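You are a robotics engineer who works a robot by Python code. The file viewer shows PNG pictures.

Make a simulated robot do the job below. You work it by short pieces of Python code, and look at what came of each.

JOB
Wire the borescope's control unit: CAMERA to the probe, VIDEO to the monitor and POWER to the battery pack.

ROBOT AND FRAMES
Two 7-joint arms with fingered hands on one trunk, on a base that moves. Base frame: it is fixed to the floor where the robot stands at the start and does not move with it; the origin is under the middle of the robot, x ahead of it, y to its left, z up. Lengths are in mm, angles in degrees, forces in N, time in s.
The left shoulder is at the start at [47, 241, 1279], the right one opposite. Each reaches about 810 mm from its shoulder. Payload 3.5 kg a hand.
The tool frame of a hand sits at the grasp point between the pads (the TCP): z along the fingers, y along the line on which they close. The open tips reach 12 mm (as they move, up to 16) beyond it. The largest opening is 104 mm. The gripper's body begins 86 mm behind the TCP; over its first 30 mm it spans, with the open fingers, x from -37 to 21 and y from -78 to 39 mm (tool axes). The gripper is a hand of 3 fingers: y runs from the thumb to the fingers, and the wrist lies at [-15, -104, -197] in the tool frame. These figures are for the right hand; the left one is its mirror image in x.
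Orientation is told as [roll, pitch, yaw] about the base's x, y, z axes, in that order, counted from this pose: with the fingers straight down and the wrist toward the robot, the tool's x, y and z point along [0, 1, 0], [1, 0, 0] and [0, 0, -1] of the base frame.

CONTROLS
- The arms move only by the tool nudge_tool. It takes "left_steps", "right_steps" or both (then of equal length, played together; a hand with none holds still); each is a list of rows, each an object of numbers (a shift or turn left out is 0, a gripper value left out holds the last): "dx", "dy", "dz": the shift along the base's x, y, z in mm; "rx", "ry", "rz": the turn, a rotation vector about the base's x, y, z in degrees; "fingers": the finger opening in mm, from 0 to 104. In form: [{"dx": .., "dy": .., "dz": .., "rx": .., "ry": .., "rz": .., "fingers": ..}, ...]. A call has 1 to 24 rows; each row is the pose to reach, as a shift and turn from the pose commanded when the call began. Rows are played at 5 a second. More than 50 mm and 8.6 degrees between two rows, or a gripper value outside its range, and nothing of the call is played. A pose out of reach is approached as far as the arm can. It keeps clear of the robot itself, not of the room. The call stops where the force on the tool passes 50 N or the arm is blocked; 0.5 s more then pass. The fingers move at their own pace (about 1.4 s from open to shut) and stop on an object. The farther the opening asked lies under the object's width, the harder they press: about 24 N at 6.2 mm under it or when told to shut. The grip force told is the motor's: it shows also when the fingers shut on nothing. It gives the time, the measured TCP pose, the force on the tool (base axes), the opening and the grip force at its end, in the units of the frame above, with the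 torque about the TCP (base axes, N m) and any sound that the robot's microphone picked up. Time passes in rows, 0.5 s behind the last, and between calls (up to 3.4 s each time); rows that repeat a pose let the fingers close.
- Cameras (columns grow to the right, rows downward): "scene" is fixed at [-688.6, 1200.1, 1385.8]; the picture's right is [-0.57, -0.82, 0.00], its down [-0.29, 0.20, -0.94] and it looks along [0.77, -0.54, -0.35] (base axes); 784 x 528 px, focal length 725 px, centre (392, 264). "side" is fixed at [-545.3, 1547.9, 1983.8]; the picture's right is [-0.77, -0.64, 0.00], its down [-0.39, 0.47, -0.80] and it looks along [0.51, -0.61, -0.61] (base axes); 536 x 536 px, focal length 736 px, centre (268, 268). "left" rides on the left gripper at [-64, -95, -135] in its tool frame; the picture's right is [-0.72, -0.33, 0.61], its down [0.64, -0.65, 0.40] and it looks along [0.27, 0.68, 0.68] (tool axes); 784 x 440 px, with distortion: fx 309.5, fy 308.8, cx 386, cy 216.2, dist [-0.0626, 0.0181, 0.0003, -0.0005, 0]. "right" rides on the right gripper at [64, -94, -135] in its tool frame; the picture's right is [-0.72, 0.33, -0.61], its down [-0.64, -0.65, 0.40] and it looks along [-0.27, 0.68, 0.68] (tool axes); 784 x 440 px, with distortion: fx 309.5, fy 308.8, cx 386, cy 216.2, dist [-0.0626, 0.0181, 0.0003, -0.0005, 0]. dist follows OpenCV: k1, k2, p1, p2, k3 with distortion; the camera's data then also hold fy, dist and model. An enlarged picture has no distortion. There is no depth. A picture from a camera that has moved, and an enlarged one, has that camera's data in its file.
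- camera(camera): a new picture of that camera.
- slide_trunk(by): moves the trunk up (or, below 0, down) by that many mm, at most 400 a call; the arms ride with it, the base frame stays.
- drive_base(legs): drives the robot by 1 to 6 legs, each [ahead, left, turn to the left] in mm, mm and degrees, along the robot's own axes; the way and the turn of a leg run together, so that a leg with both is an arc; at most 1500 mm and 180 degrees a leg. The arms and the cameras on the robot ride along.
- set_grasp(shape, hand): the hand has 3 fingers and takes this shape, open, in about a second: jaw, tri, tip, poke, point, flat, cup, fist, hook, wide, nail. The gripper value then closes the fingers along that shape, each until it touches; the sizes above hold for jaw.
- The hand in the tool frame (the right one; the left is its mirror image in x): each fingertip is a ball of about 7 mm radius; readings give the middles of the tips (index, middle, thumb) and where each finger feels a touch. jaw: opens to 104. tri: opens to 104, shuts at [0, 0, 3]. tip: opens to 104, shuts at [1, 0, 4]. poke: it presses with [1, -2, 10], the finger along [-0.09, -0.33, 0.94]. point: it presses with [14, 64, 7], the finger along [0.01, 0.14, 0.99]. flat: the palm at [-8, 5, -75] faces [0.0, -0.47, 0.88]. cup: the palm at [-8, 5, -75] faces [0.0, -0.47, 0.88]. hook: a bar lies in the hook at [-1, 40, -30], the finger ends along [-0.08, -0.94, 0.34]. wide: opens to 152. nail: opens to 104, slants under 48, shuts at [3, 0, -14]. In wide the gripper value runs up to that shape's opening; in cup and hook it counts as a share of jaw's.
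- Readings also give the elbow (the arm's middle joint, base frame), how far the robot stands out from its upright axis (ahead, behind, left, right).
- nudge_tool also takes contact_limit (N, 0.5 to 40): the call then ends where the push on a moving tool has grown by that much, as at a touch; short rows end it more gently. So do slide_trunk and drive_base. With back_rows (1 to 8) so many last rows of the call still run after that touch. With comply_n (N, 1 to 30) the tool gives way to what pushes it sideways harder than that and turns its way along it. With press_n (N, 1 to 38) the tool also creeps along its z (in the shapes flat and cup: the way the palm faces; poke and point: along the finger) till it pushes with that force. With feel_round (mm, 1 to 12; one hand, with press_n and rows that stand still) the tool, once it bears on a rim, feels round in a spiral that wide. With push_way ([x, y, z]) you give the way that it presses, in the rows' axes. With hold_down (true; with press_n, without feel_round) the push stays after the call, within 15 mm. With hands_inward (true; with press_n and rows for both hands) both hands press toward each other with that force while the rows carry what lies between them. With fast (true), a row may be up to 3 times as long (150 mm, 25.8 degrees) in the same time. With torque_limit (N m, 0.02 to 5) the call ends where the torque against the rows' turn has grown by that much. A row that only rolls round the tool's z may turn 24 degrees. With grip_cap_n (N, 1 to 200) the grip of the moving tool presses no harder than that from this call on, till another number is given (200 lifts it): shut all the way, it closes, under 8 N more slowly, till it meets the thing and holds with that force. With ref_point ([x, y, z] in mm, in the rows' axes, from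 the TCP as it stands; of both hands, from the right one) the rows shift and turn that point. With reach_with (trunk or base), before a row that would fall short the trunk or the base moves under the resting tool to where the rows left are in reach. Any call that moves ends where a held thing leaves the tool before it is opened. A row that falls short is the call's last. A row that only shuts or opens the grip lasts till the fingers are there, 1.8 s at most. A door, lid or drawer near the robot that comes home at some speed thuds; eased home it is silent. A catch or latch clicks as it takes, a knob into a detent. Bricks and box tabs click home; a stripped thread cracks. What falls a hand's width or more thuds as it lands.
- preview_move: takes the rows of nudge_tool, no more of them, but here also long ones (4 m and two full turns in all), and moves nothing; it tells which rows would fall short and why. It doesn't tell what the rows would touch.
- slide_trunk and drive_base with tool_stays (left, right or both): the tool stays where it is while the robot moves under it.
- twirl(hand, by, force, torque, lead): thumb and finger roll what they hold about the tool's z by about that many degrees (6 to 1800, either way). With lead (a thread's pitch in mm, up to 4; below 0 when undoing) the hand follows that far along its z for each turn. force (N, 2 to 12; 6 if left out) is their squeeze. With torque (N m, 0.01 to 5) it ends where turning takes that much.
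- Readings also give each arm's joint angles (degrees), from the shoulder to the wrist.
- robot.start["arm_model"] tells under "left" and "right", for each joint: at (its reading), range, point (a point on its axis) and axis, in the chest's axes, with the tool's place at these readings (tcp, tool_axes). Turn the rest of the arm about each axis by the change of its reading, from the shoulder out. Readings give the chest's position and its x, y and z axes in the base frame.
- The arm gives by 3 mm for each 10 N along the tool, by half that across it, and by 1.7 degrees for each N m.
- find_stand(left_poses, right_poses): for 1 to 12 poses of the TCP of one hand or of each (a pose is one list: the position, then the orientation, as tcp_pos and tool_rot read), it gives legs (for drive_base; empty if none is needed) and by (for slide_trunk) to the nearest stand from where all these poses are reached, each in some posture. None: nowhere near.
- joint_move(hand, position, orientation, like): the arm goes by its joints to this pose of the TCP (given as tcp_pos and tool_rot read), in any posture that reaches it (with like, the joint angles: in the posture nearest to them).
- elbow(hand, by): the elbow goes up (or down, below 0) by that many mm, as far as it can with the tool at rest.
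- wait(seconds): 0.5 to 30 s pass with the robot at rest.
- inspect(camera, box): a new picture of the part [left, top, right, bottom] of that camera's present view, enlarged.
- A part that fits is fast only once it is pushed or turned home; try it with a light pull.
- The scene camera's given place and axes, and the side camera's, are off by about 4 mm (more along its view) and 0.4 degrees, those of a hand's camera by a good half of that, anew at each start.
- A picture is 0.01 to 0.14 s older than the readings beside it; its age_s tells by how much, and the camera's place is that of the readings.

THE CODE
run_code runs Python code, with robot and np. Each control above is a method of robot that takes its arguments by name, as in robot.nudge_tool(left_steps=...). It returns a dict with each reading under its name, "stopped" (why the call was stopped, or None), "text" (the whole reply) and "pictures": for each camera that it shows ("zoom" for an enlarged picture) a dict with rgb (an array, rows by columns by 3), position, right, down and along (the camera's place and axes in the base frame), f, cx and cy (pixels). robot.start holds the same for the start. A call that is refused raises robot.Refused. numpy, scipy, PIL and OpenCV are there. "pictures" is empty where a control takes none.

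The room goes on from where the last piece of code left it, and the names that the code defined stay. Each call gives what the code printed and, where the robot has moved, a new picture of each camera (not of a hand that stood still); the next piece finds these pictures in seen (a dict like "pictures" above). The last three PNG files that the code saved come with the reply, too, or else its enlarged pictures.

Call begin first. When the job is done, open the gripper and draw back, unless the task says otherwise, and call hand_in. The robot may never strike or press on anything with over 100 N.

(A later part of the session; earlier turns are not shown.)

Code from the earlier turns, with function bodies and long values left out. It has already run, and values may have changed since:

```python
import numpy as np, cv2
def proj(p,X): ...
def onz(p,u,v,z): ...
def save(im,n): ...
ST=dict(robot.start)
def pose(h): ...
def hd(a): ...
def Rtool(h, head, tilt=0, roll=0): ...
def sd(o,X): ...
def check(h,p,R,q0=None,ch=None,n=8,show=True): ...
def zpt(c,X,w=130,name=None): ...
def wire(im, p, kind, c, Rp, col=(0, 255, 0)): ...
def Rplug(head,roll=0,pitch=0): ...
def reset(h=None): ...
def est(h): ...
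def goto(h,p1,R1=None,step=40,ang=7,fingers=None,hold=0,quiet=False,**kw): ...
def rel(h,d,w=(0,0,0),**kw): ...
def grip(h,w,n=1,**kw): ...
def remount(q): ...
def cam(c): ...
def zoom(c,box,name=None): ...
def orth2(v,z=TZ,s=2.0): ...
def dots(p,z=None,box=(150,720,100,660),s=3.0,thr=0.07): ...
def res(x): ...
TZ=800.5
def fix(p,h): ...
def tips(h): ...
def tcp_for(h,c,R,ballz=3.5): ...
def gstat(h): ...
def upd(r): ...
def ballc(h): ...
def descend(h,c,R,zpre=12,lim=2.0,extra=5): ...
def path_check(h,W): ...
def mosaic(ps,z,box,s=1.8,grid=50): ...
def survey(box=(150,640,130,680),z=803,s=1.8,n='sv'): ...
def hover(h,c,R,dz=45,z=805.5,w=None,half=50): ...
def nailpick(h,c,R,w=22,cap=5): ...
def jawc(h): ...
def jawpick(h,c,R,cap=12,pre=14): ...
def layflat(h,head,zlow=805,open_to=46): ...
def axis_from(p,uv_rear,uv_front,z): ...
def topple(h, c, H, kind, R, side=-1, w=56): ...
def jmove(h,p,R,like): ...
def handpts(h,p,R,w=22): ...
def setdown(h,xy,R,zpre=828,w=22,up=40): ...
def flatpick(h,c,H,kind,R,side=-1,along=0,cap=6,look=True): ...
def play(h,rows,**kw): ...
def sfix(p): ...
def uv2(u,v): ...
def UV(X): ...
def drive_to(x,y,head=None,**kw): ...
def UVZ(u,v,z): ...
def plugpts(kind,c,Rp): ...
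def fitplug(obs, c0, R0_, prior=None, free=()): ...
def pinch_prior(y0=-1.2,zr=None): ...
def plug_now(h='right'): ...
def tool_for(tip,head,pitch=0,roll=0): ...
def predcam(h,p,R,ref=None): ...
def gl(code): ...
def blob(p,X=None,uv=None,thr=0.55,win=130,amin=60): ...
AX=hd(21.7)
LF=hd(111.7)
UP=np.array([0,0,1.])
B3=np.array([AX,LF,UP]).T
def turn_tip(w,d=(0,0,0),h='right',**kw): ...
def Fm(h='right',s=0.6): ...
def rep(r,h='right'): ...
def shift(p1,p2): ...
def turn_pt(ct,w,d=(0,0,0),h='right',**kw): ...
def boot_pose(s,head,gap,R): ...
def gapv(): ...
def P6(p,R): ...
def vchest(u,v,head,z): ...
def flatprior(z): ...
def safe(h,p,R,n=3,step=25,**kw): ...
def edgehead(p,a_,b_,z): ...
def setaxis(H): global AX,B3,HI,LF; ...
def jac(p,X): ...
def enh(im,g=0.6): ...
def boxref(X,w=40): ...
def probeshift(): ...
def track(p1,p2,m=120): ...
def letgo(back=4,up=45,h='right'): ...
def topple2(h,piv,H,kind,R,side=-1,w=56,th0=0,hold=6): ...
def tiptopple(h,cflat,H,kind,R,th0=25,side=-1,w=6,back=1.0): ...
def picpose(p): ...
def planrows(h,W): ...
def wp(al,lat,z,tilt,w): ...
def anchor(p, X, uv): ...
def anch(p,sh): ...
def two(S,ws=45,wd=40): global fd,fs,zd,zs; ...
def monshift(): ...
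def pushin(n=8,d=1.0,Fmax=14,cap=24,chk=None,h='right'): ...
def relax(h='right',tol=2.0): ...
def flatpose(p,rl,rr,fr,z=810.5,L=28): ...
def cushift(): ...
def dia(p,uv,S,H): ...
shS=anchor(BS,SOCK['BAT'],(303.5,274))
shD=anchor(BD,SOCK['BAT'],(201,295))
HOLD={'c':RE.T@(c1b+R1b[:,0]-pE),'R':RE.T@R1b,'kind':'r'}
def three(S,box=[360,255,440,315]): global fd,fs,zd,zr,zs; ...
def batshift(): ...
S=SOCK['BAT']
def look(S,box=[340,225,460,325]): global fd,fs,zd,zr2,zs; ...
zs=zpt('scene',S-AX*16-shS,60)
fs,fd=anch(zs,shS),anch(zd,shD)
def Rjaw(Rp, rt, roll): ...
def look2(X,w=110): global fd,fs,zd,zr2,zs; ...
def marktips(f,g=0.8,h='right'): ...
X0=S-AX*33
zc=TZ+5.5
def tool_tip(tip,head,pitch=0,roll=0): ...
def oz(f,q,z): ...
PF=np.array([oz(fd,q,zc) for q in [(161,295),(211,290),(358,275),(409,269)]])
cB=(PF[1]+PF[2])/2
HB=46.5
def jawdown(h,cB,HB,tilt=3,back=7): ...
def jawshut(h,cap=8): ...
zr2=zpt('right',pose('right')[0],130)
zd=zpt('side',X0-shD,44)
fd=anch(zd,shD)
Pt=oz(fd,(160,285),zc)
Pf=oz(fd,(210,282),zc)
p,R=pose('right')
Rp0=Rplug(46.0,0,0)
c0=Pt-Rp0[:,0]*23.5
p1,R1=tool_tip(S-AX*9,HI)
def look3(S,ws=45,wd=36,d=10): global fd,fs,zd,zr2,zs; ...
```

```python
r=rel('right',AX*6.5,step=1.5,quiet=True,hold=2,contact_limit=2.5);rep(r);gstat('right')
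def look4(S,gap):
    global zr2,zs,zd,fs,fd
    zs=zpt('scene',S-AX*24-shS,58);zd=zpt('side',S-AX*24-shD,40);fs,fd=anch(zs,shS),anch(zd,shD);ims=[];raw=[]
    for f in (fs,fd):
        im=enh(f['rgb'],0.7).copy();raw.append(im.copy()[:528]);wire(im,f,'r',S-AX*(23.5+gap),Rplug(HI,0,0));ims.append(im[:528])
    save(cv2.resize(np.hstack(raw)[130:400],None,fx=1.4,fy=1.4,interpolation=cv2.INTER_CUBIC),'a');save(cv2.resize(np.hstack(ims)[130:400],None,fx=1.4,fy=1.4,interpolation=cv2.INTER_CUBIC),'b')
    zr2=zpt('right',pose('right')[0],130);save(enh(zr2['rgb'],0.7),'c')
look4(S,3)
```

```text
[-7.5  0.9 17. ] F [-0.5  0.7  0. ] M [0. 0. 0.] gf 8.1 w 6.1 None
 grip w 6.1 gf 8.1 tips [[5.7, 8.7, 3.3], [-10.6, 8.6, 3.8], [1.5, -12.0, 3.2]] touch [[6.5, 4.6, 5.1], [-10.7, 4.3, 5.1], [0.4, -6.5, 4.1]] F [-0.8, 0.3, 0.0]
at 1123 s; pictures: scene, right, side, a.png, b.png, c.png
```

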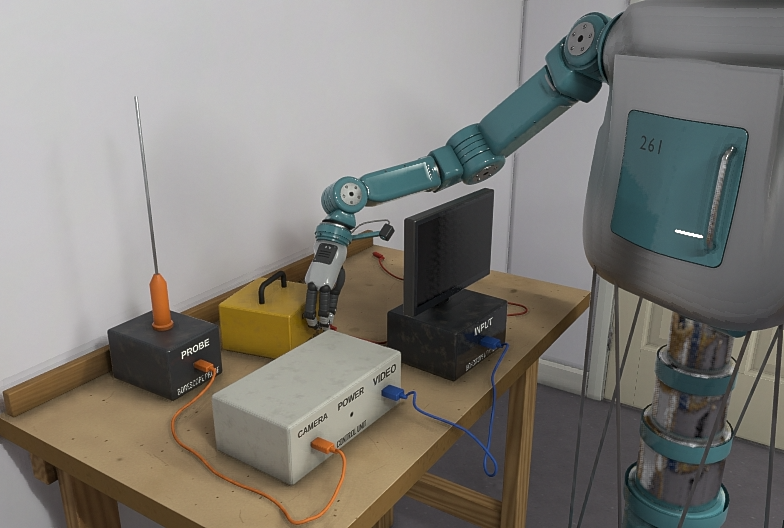

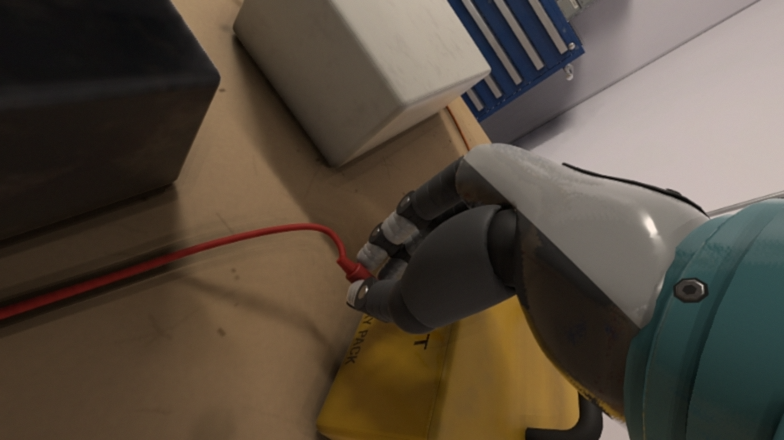

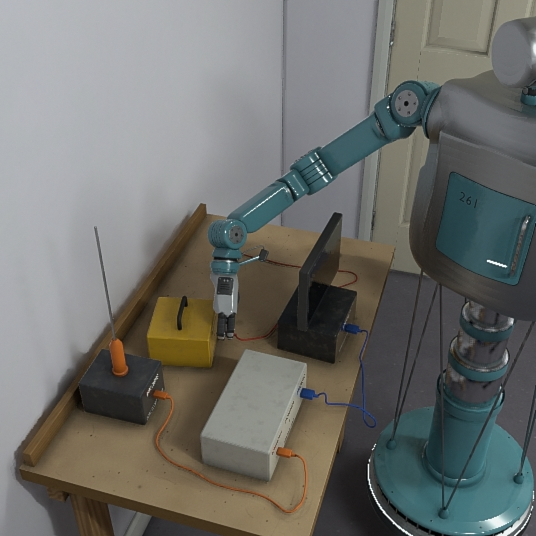

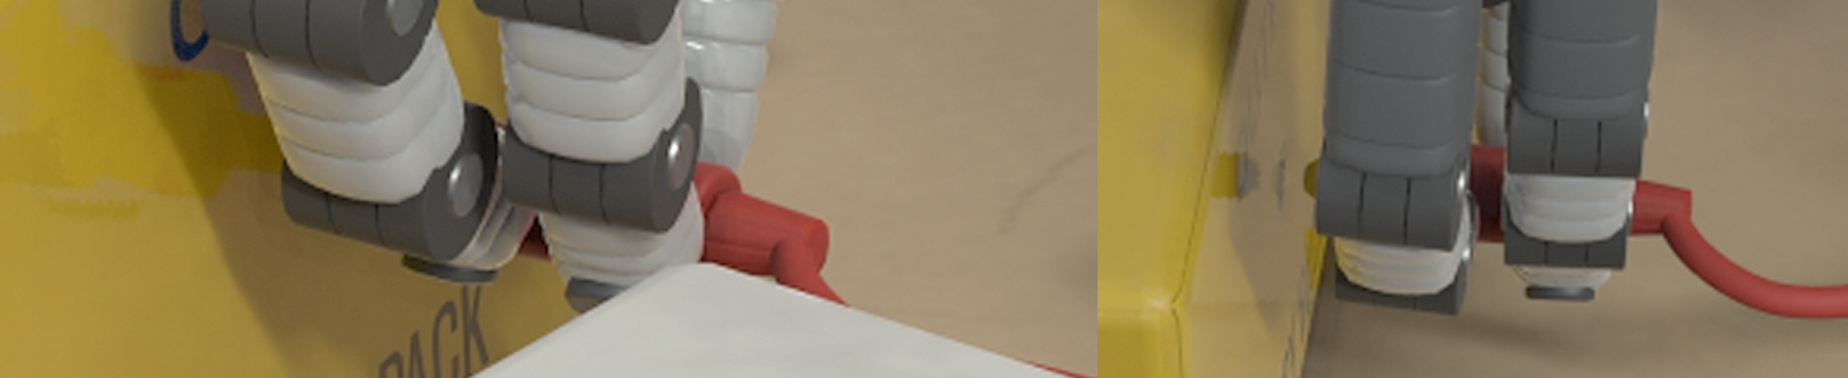

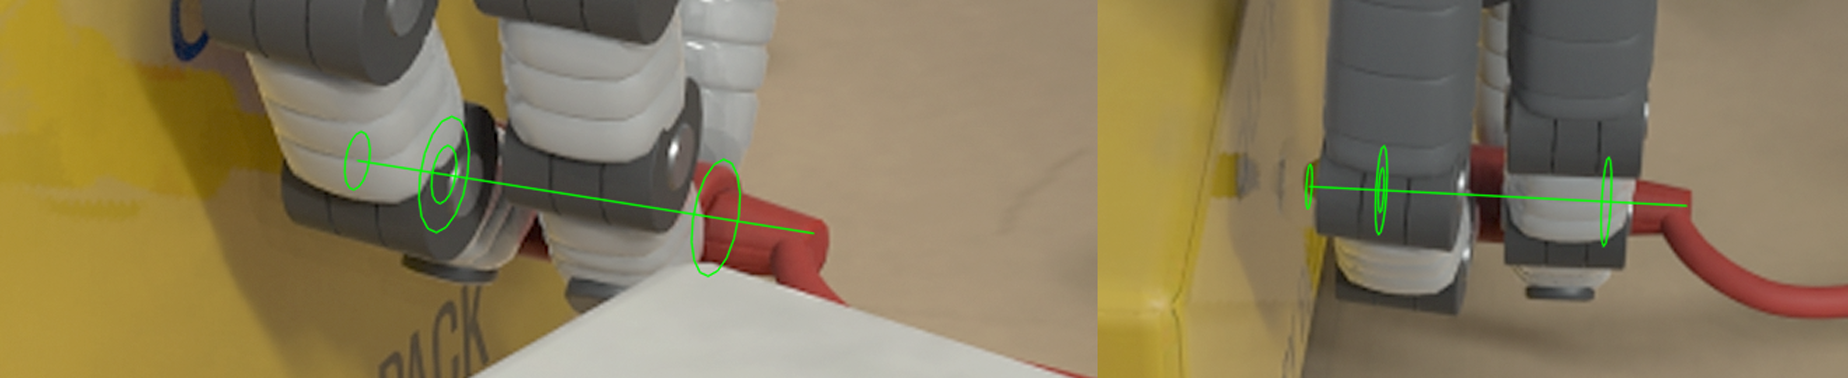

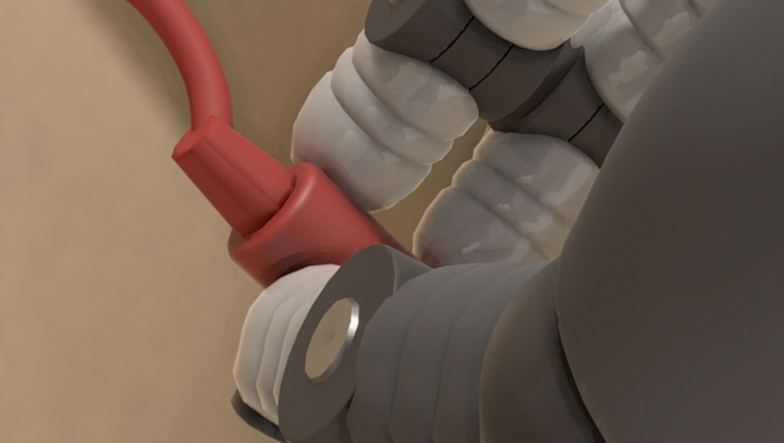

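```python
pC=pose('right')[0].copy();BREF=zoom('scene',[245,265,295,299])
def push2(n,d,Fmax,cap,hold=3,chk=None,h='right'):
    for i in range(n):
        r=rel(h,AX*d,step=0.5,quiet=True,hold=hold,grip_cap_n=cap);rep(r,h);t=ST.get(h+'_touch');s=chk() if chk else (0,0);print('     ',t,s)
        if 'snap' in r['text'] or 'click' in r['text']:return 'snap'
        if r['stopped']:return 'stopped'
        if np.array(r[h+'_wrist_force'])@AX<-Fmax:return 'force'
        if abs(s[0])+abs(s[1])>10:return 'slid'
print(push2(8,1.0,3.0,9))
look4(S,-2)
```

```text
[ 2.1 -0.1 -0.8] F [0.8 0.1 0.7] M [-0.  0.  0.] gf 8.9 w 6.1 None
      [[7.9, 5.5, 4.9], [-11.3, 3.9, 5.4], [0.8, -6.1, 4.9]] (0, 0)
[ 1.5 -0.5  1.2] F [-0.4 -0.6 -0.1] M [ 0.  0. -0.] gf 9.1 w 6.1 None
      [[6.8, 4.4, 5.4], [-10.7, 3.6, 5.5], [0.3, -6.0, 4.7]] (0, 0)
t1126 stopped=stopped in row 5 (right hand): the held thing left the tool; the commanded pose is now the measured one
 right pos [318.0, 647.0, 851.2] rot [-3.0, -0.2, 125.8] F [0.3, -0.5, 0.1] M [0.02, 0.05, -0.01] w 0.0 gf 3.6 elbow [343.9, 290.8, 1102.2] q [23.2, 43.4, -19.7, 71.7, 72.7, -54.1, -50.5]
[3.  0.4 0.2] F [-0.  -0.6  0.1] M [ 0.1  0.  -0. ] gf 3.6 w 0.0 stopped in row 5 (right hand): the held thing left the tool; the commanded pose is now the measured one
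      None (0, 0)
stopped
at 1126 s; pictures: scene, right, side, a.png, b.png, c.png
```

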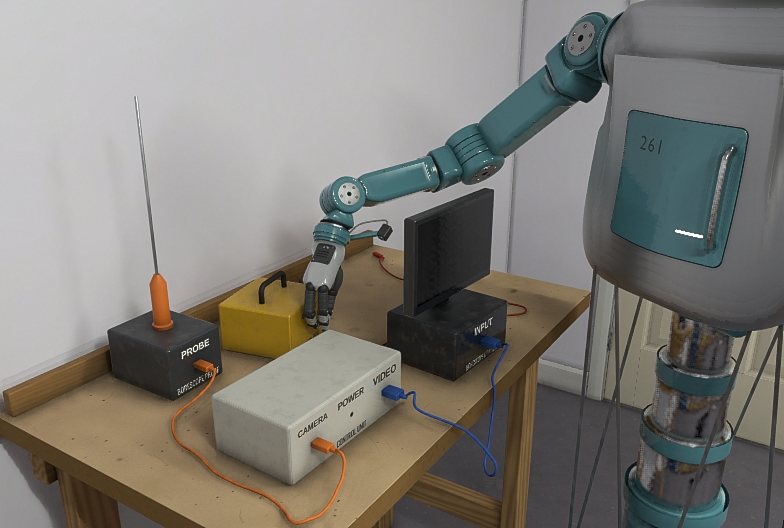

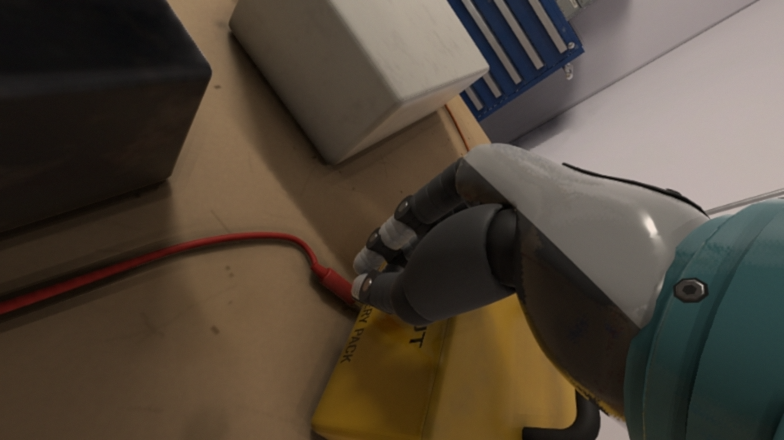

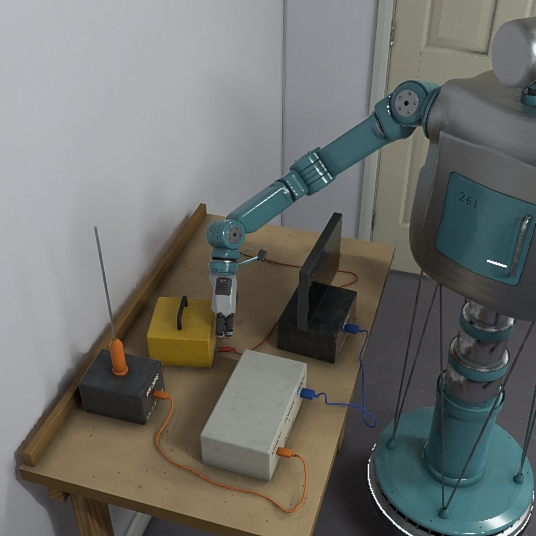

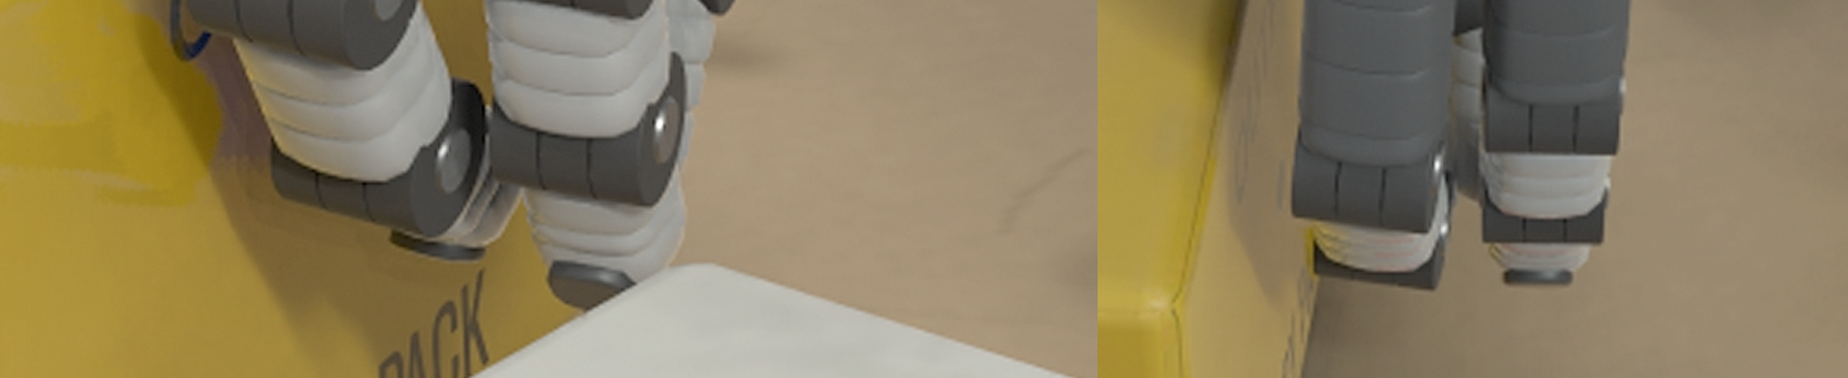

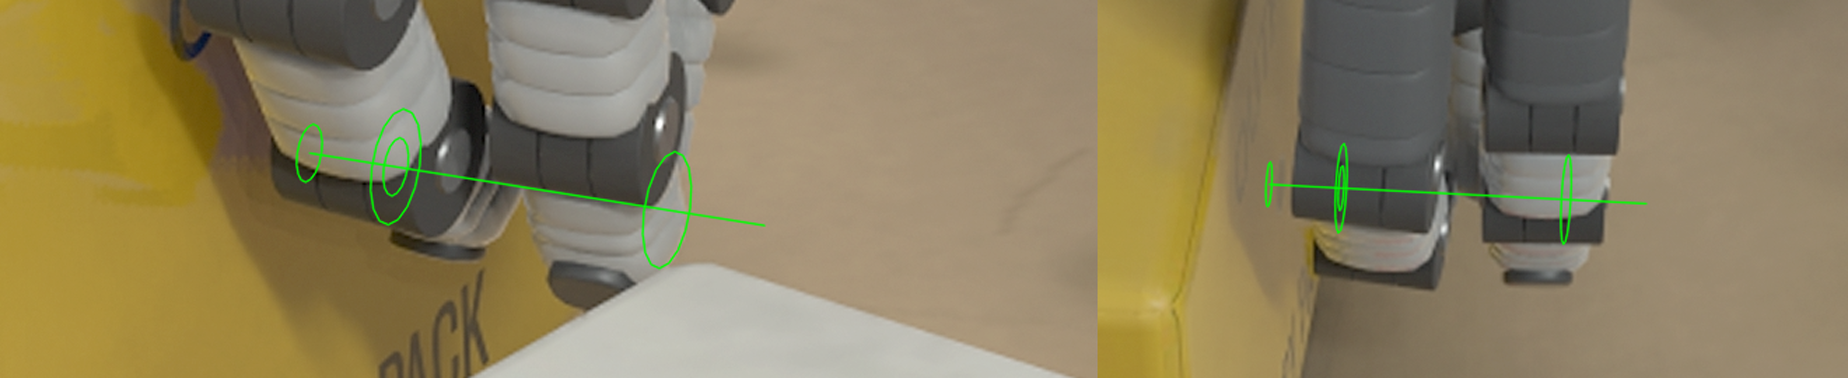

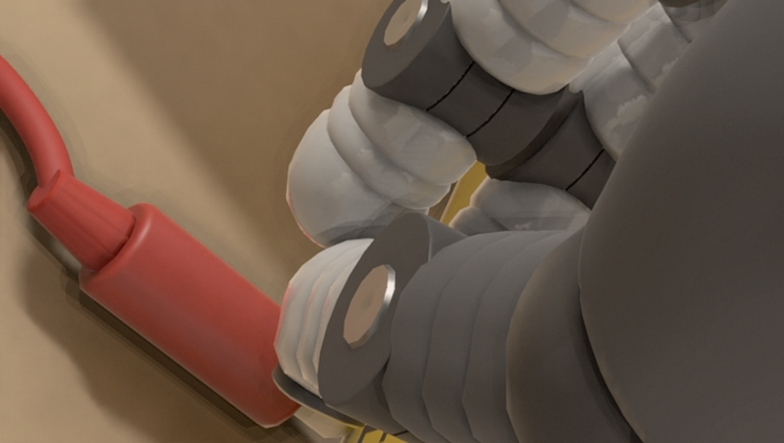

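```python
reset('right')
r=rel('right',-AX*25+UP*12,step=6,quiet=True,hold=1)
upd(robot.set_grasp(shape='nail',hand='right'));reset('right')
grip('right',24,6,grip_cap_n=5);gstat('right')
zr2=zpt('right',X0,120);save(enh(zr2['rgb'],0.7),'a')
zd=zpt('side',X0-shD,44);fd=anch(zd,shD);save(enh(zd['rgb'],0.8),'b')
z=zpt('scene',tips('right')[2]-shS,40);save(enh(z['rgb'],0.7),'c')
```

```text
grip w 24.1 gf 0.1 tips [[2.2, 18.2, -13.5], [-8.8, -4.4, -47.6], [2.4, -19.7, -14.7]] touch None F [0.7, -0.8, 0.7]
at 1132 s; pictures: scene, right, side, a.png, b.png, c.png
```

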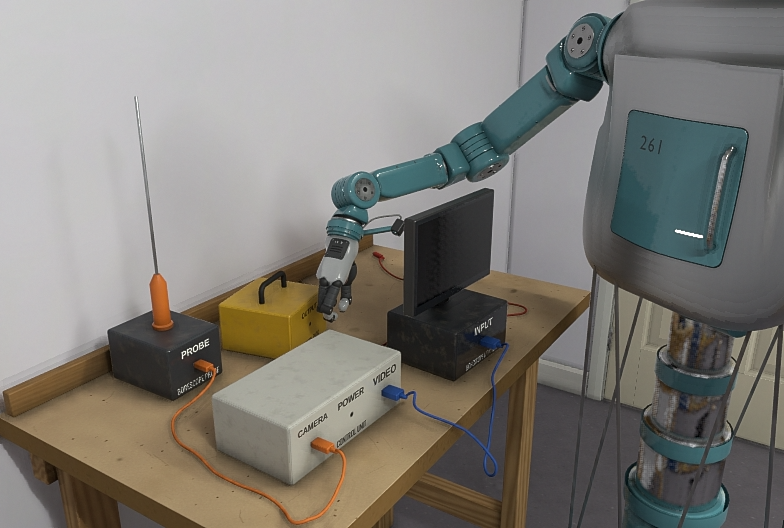

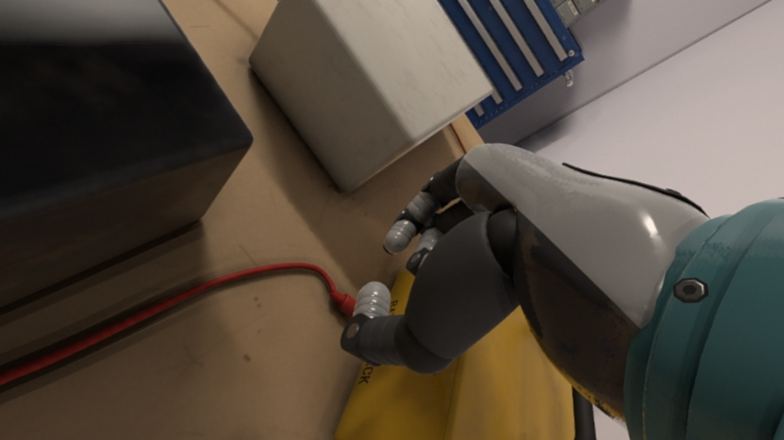

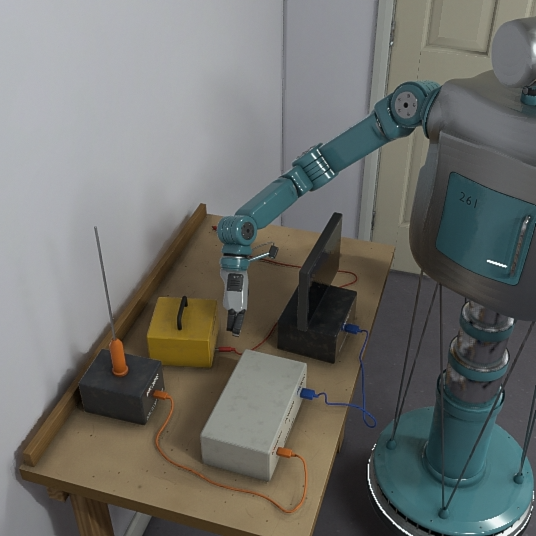

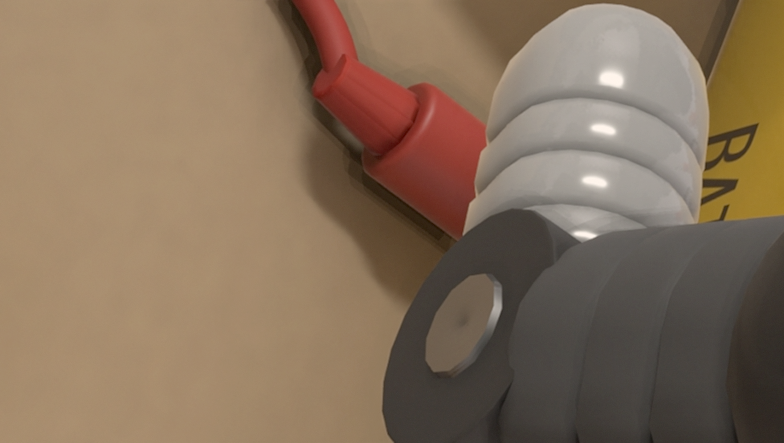

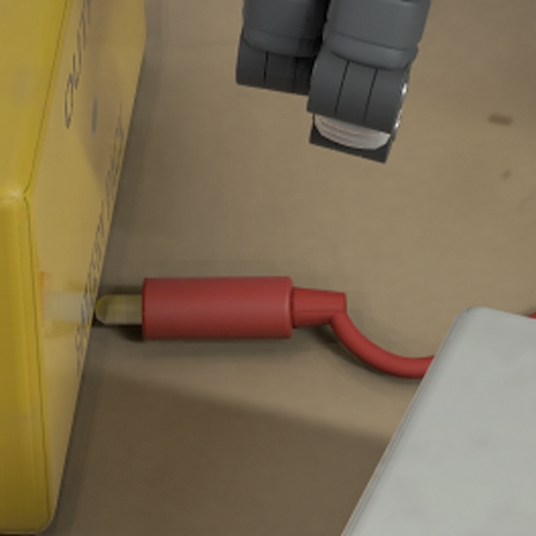

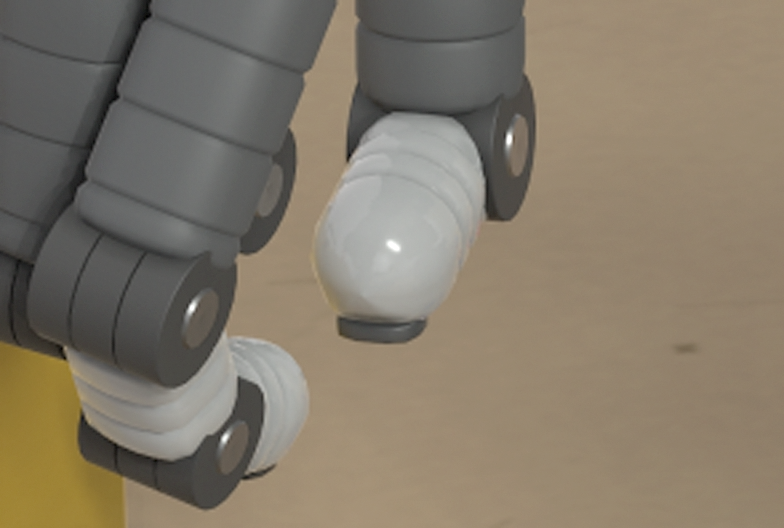

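```python
PF=np.array([oz(fd,q,zc) for q in [(96,310),(144,309),(292,307),(346,306)]]);print(((PF-S)@B3).round(1),np.degrees(np.arctan2(*(PF[0]-PF[-1])[[1,0]])))
cB=(PF[1]+PF[2])/2;HB=38.5
Rb=Rtool('right',HB,6,0);cp=cB-hd(HB)*10;t=np.array([cp[0],cp[1],TZ+7.5])-Rb@ballc('right')
check('right',t,Rb);print(handpts('right',t,Rb))
ok=safe('right',t+UP*12,Rb,n=3,step=5,contact_limit=2.5)
zr2=zpt('right',cp+UP*8,130);save(enh(zr2['rgb'],0.7),'a')
zd=zpt('side',cp+UP*50-shD,80);fd2=anch(zd,shD);save(enh(zd['rgb'],0.8),'b')
```

```text
[[ -0.3  12.9 -38.5]
 [ -9.5  11.9 -38.5]
 [-37.8   9.3 -38.5]
 [-48.1   8.2 -38.5]] 40.9062682848194
err 0/0 end (-1, 'bat', 'palm') worst (-1, 'bat', 'palm') q [ 25.  37. -22.  59.  73. -48. -64.] elbow [ 319.  311. 1085.]
{'bat': 17, 'table': 7}
HALT None (-2, 'bat', 'palm')
t1136 stopped=None
 right pos [314.7, 654.4, 805.9] rot [-6.1, 0.0, 128.6] F [0.6, -0.5, 0.3] M [-0.01, -0.01, 0.01] w 24.1 gf 0.1 elbow [322.3, 309.2, 1085.8] q [25.2, 38.1, -21.7, 61.9, 72.3, -49.2, -60.9]
at 1136 s; pictures: scene, right, side, a.png, b.png
```

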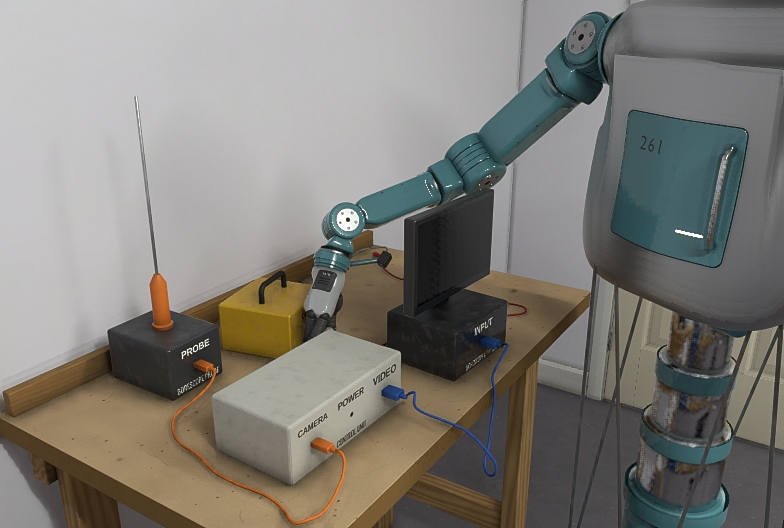

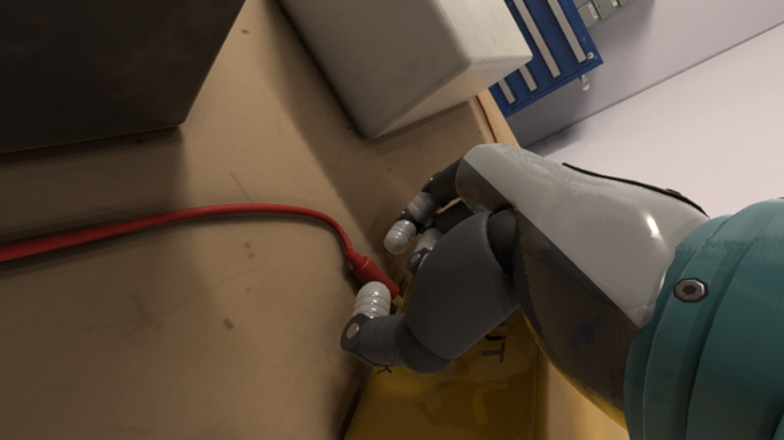

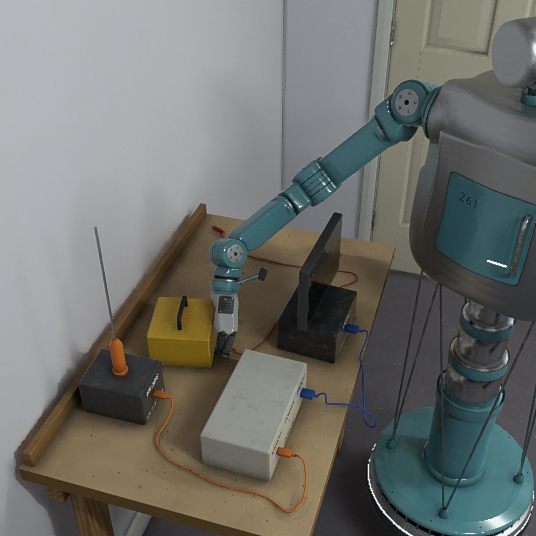

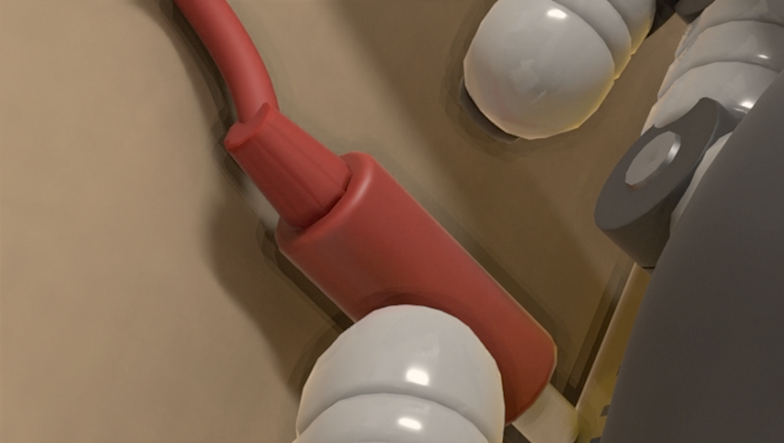

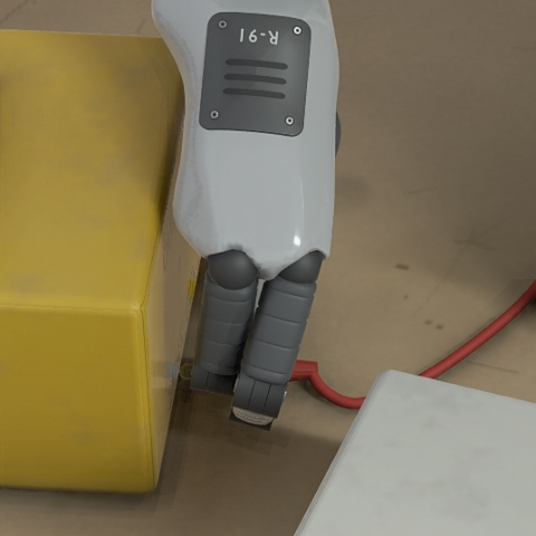

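```python
r=rel('right',hd(HB)*1.5+hd(HB+90)*2.5,step=2,quiet=True,contact_limit=2.5)
r=rel('right',-UP*16,step=1.5,quiet=True,contact_limit=2.0);gstat('right')
zr2=zpt('right',cp,130);save(enh(zr2['rgb'],0.7),'a')
zd=zpt('side',cp+UP*50-shD,80);fd2=anch(zd,shD);save(enh(zd['rgb'],0.8),'b')
```

```text
t1140 stopped=stopped in row 11 (right hand): the force on the tool changed by as much as was asked; the commanded pose now lies on the row's line, as far along as the tool got
 right pos [314.7, 656.8, 793.1] rot [-6.1, 0.1, 128.5] F [0.3, -0.4, 1.5] M [-0.01, 0.03, 0.0] w 24.1 gf 0.2 elbow [317.0, 316.2, 1086.4] q [26.4, 36.2, -21.9, 57.6, 73.0, -48.2, -64.2]
 right_touch: [[6.3, 15.2, -7.2], None, None]
 grip w 24.1 gf 0.2 tips [[2.2, 18.2, -13.5], [-8.8, -4.4, -47.6], [2.4, -19.7, -14.7]] touch [[6.3, 15.2, -7.2], None, None] F [0.3, -0.4, 1.5]
at 1140 s; pictures: scene, right, side, a.png, b.png
```

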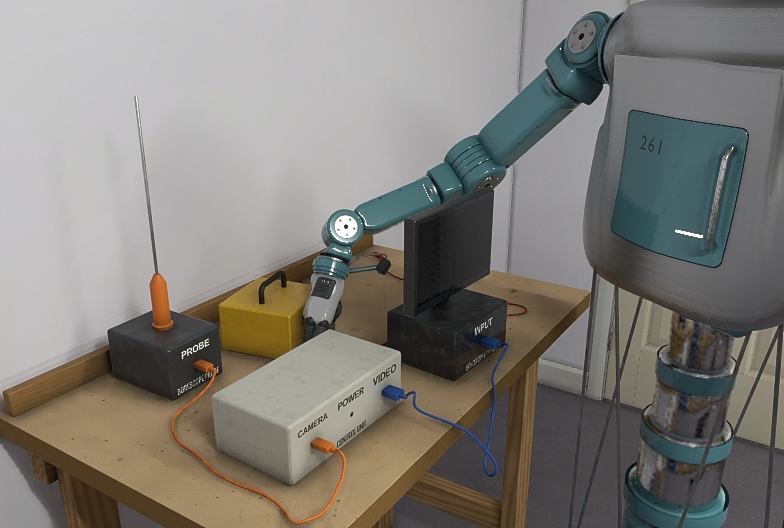

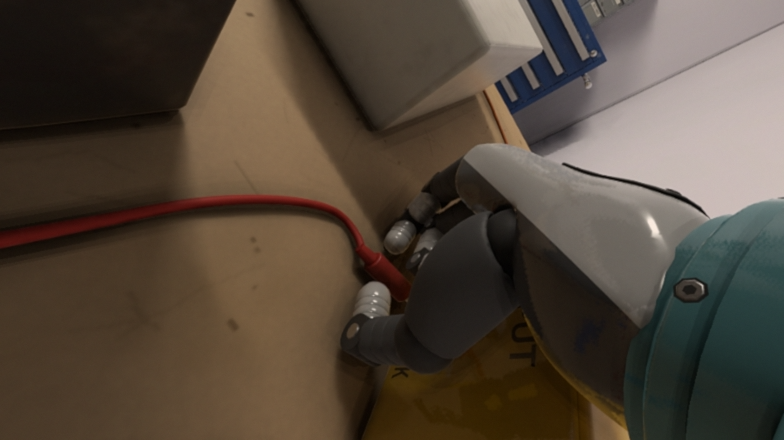

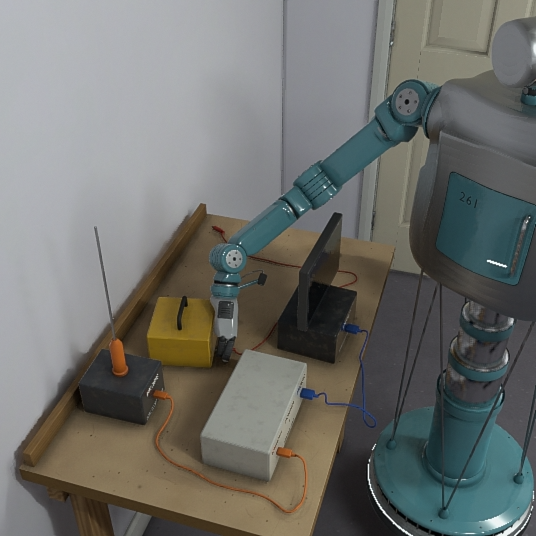

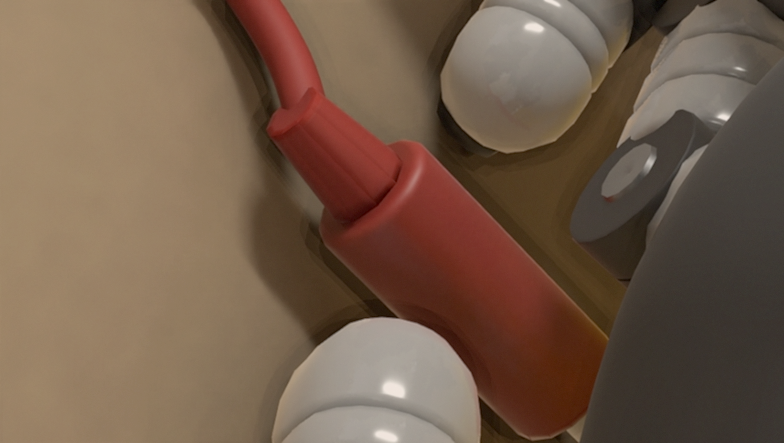

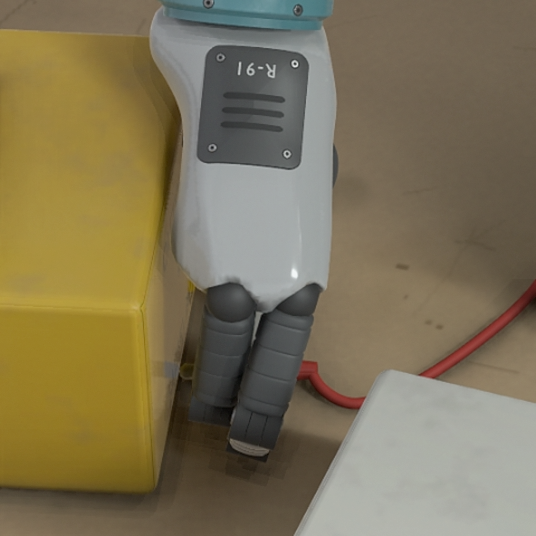

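```python
play('right',[{'fingers':24}]*3,press_n=3,push_way=[0,0,-1]);gstat('right')
r=play('right',[{'fingers':0}]*8,press_n=3,push_way=[0,0,-1],grip_cap_n=5);gstat('right');reset('right');print(pose('right')[0])
zr2=zpt('right',cp,130);save(enh(zr2['rgb'],0.7),'a')
r=rel('right',UP*3-AX*2,step=1,quiet=True);r=rel('right',UP*5-AX*14,step=3,quiet=True,hold=2);gstat('right')
zr3=zpt('right',cp+UP*8-AX*16,130);save(enh(zr3['rgb'],0.7),'b')
zd=zpt('side',X0-shD,44);fd=anch(zd,shD);save(enh(zd['rgb'],0.8),'c')
```

```text
grip w 23.2 gf 0.0 tips [[1.9, 19.1, -13.2], [-8.8, -4.4, -47.6], [2.4, -19.7, -14.7]] touch [[5.6, 15.3, -5.9], None, None] F [-0.6, -0.6, 4.5]
 grip w 7.0 gf 4.9 tips [[3.5, 9.2, -14.0], [-8.4, -4.4, -55.8], [1.5, -12.5, -15.0]] touch [[4.3, 6.9, -11.2], None, [2.5, -7.7, -13.8]] F [1.3, 0.4, 2.4]
[313.4 656.  793.6]
 grip w 6.8 gf 5.1 tips [[3.4, 9.3, -14.1], [-8.4, -4.4, -55.8], [1.5, -12.5, -15.0]] touch [[3.0, 3.5, -12.9], None, [2.6, -7.4, -13.0]] F [0.1, 1.3, 0.4]
at 1146 s; pictures: scene, right, side, a.png, b.png, c.png
```

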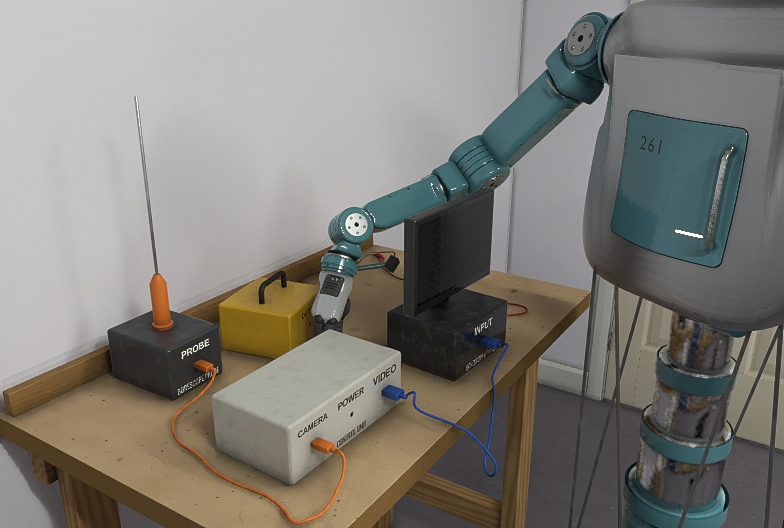

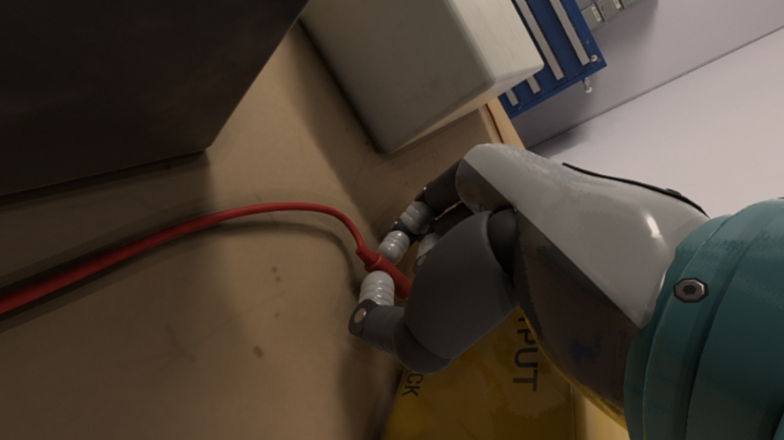

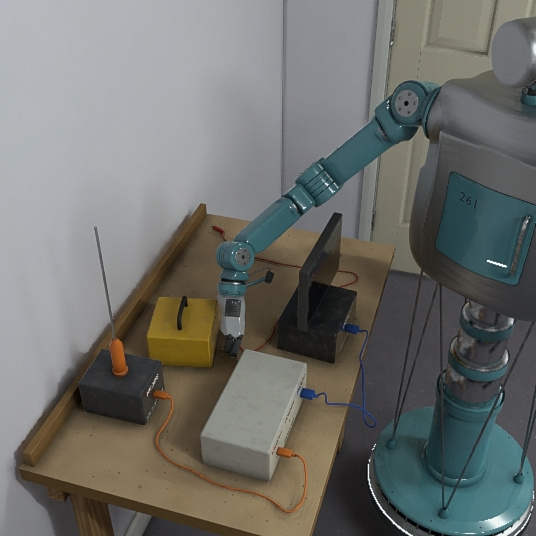

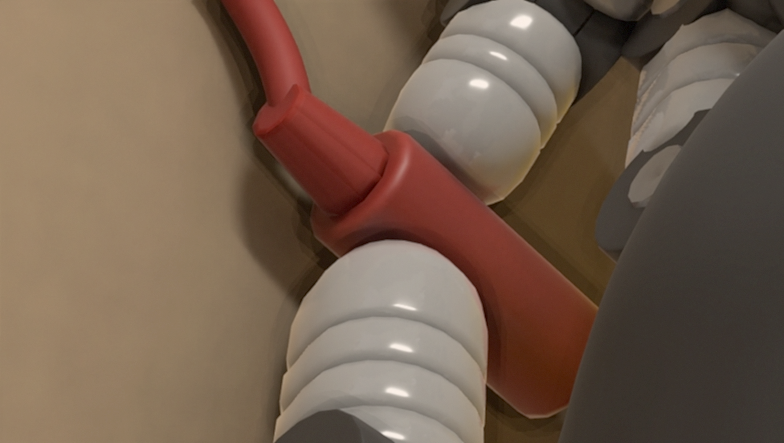

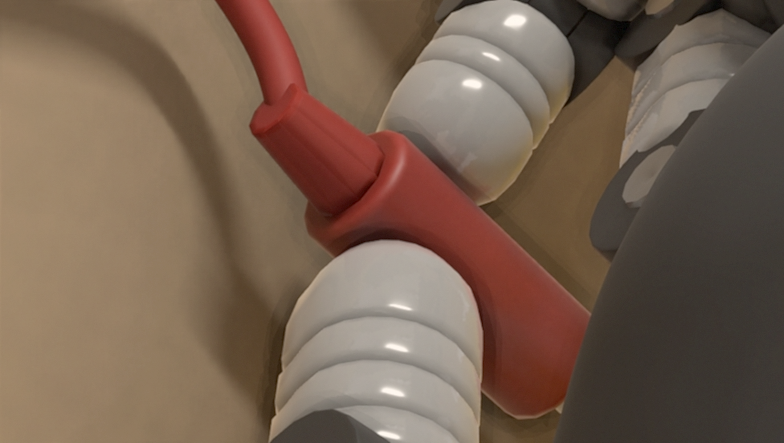

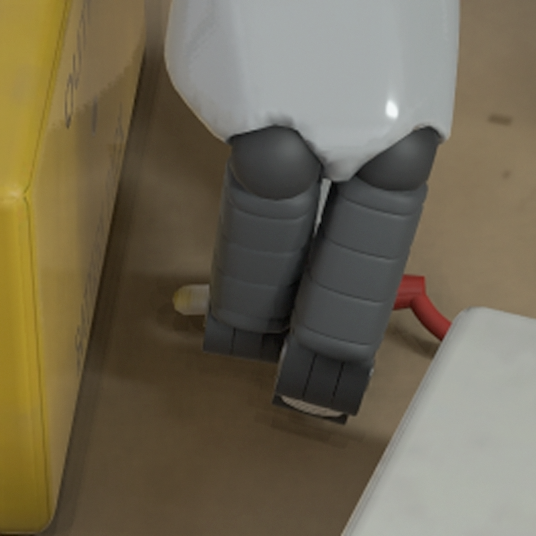

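```python
def handz(name=None,box=[338,228,428,318]):
    z=zoom('right',box)
    if name:save(enh(z['rgb'],0.7),name)
    return z
h0=handz()
for cap in (9,13,18):
    r=grip('right',0,8,grip_cap_n=cap);gstat('right')
    if r['stopped'] or ST['right_width']<3:break
h1=handz();save(np.hstack([enh(h0['rgb'],0.7),enh(h1['rgb'],0.7)]),'a')
```

```text
grip w 5.5 gf 9.2 tips [[3.0, 8.3, -13.4], [-7.2, -2.9, -58.1], [3.1, -13.2, -14.7]] touch [[3.6, 3.7, -12.8], None, [2.6, -7.8, -14.3]] F [-0.8, -0.9, -1.0]
 grip w 4.4 gf 13.5 tips [[3.0, 8.3, -13.4], [-7.2, -2.9, -58.1], [3.0, -11.7, -15.7]] touch [[3.8, 4.7, -12.9], None, [4.0, -8.7, -13.1]] F [-0.1, 0.6, -0.7]
 grip w 4.2 gf 18.0 tips [[4.0, 8.2, -13.0], [-7.2, -2.9, -58.1], [3.0, -11.7, -15.7]] touch [[2.9, 4.3, -11.8], None, [3.6, -7.5, -14.7]] F [0.2, 0.0, -0.3]
at 1151 s; pictures: scene, side, a.png
```

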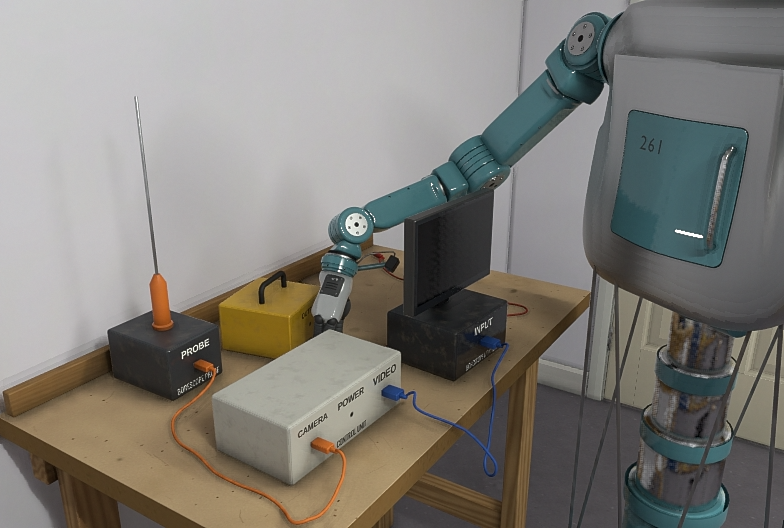

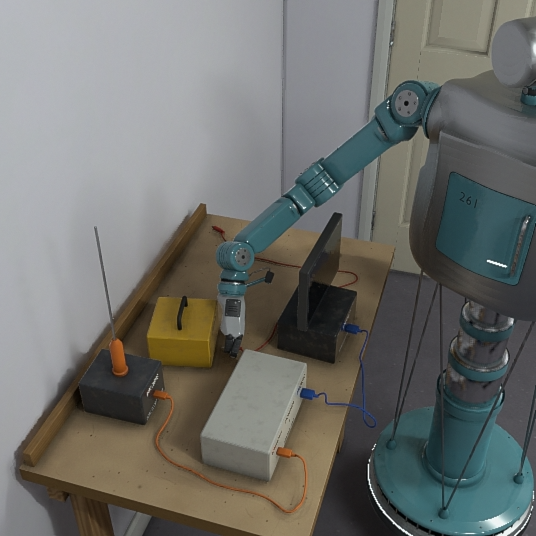

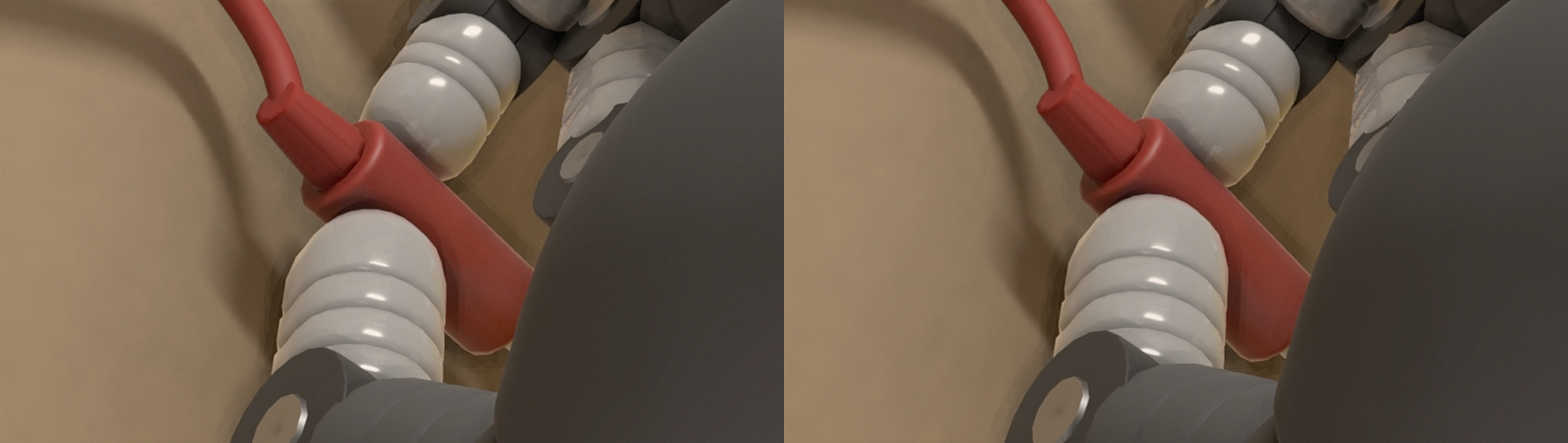

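```python
HOLD.update(c=np.array([-8.5,-1.7,-12.0]),R=Rtool('right',0,6,0).T@Rplug(0,0,0))
p1,R1=tool_tip(S-AX*9,HI);check('right',p1,R1)
r=goto('right',p1-AX*4,R1,step=5,ang=2,quiet=True,contact_limit=3)
r=goto('right',p1,R1,step=2,quiet=True,hold=2,contact_limit=3);gstat('right')
def look5(S,gap):
    look4(S,gap)
    global zr2
    zr2=handz(box=[338,228,438,328]);im=enh(zr2['rgb'],0.7).copy();im2=im.copy();wire(im2,zr2,'r',S-AX*(23.5+gap),Rplug(HI,0,0));save(np.hstack([im,im2]),'c')
    print('hand',proj(zr2,S).round(0),jac(zr2,S-AX*25).tolist())
    for f in(fs,fd):print((jac(f,S)*1.4).round(1).tolist())
look5(S,9)
```

```text
err 0/0 end (17, 'bat', 'palm') worst (12, 'bat', 'palm') q [ 20.  43. -20.  74.  68. -49. -48.] elbow [ 341.  281. 1093.]
 grip w 4.9 gf 18.5 tips [[3.9, 8.1, -13.8], [-7.2, -2.9, -58.1], [1.7, -11.9, -15.1]] touch [[3.1, 3.4, -13.2], None, [2.3, -7.0, -14.0]] F [0.4, 0.1, 0.5]
hand [579. 362.] [[5.01, 4.75], [2.27, -6.36], [5.72, -1.51]]
[[-9.6, -1.5], [-4.6, 4.3], [-0.4, -9.6]]
[[-8.0, -0.4], [-1.1, 5.4], [-0.4, -6.0]]
at 1154 s; pictures: scene, right, side, a.png, b.png, c.png
```

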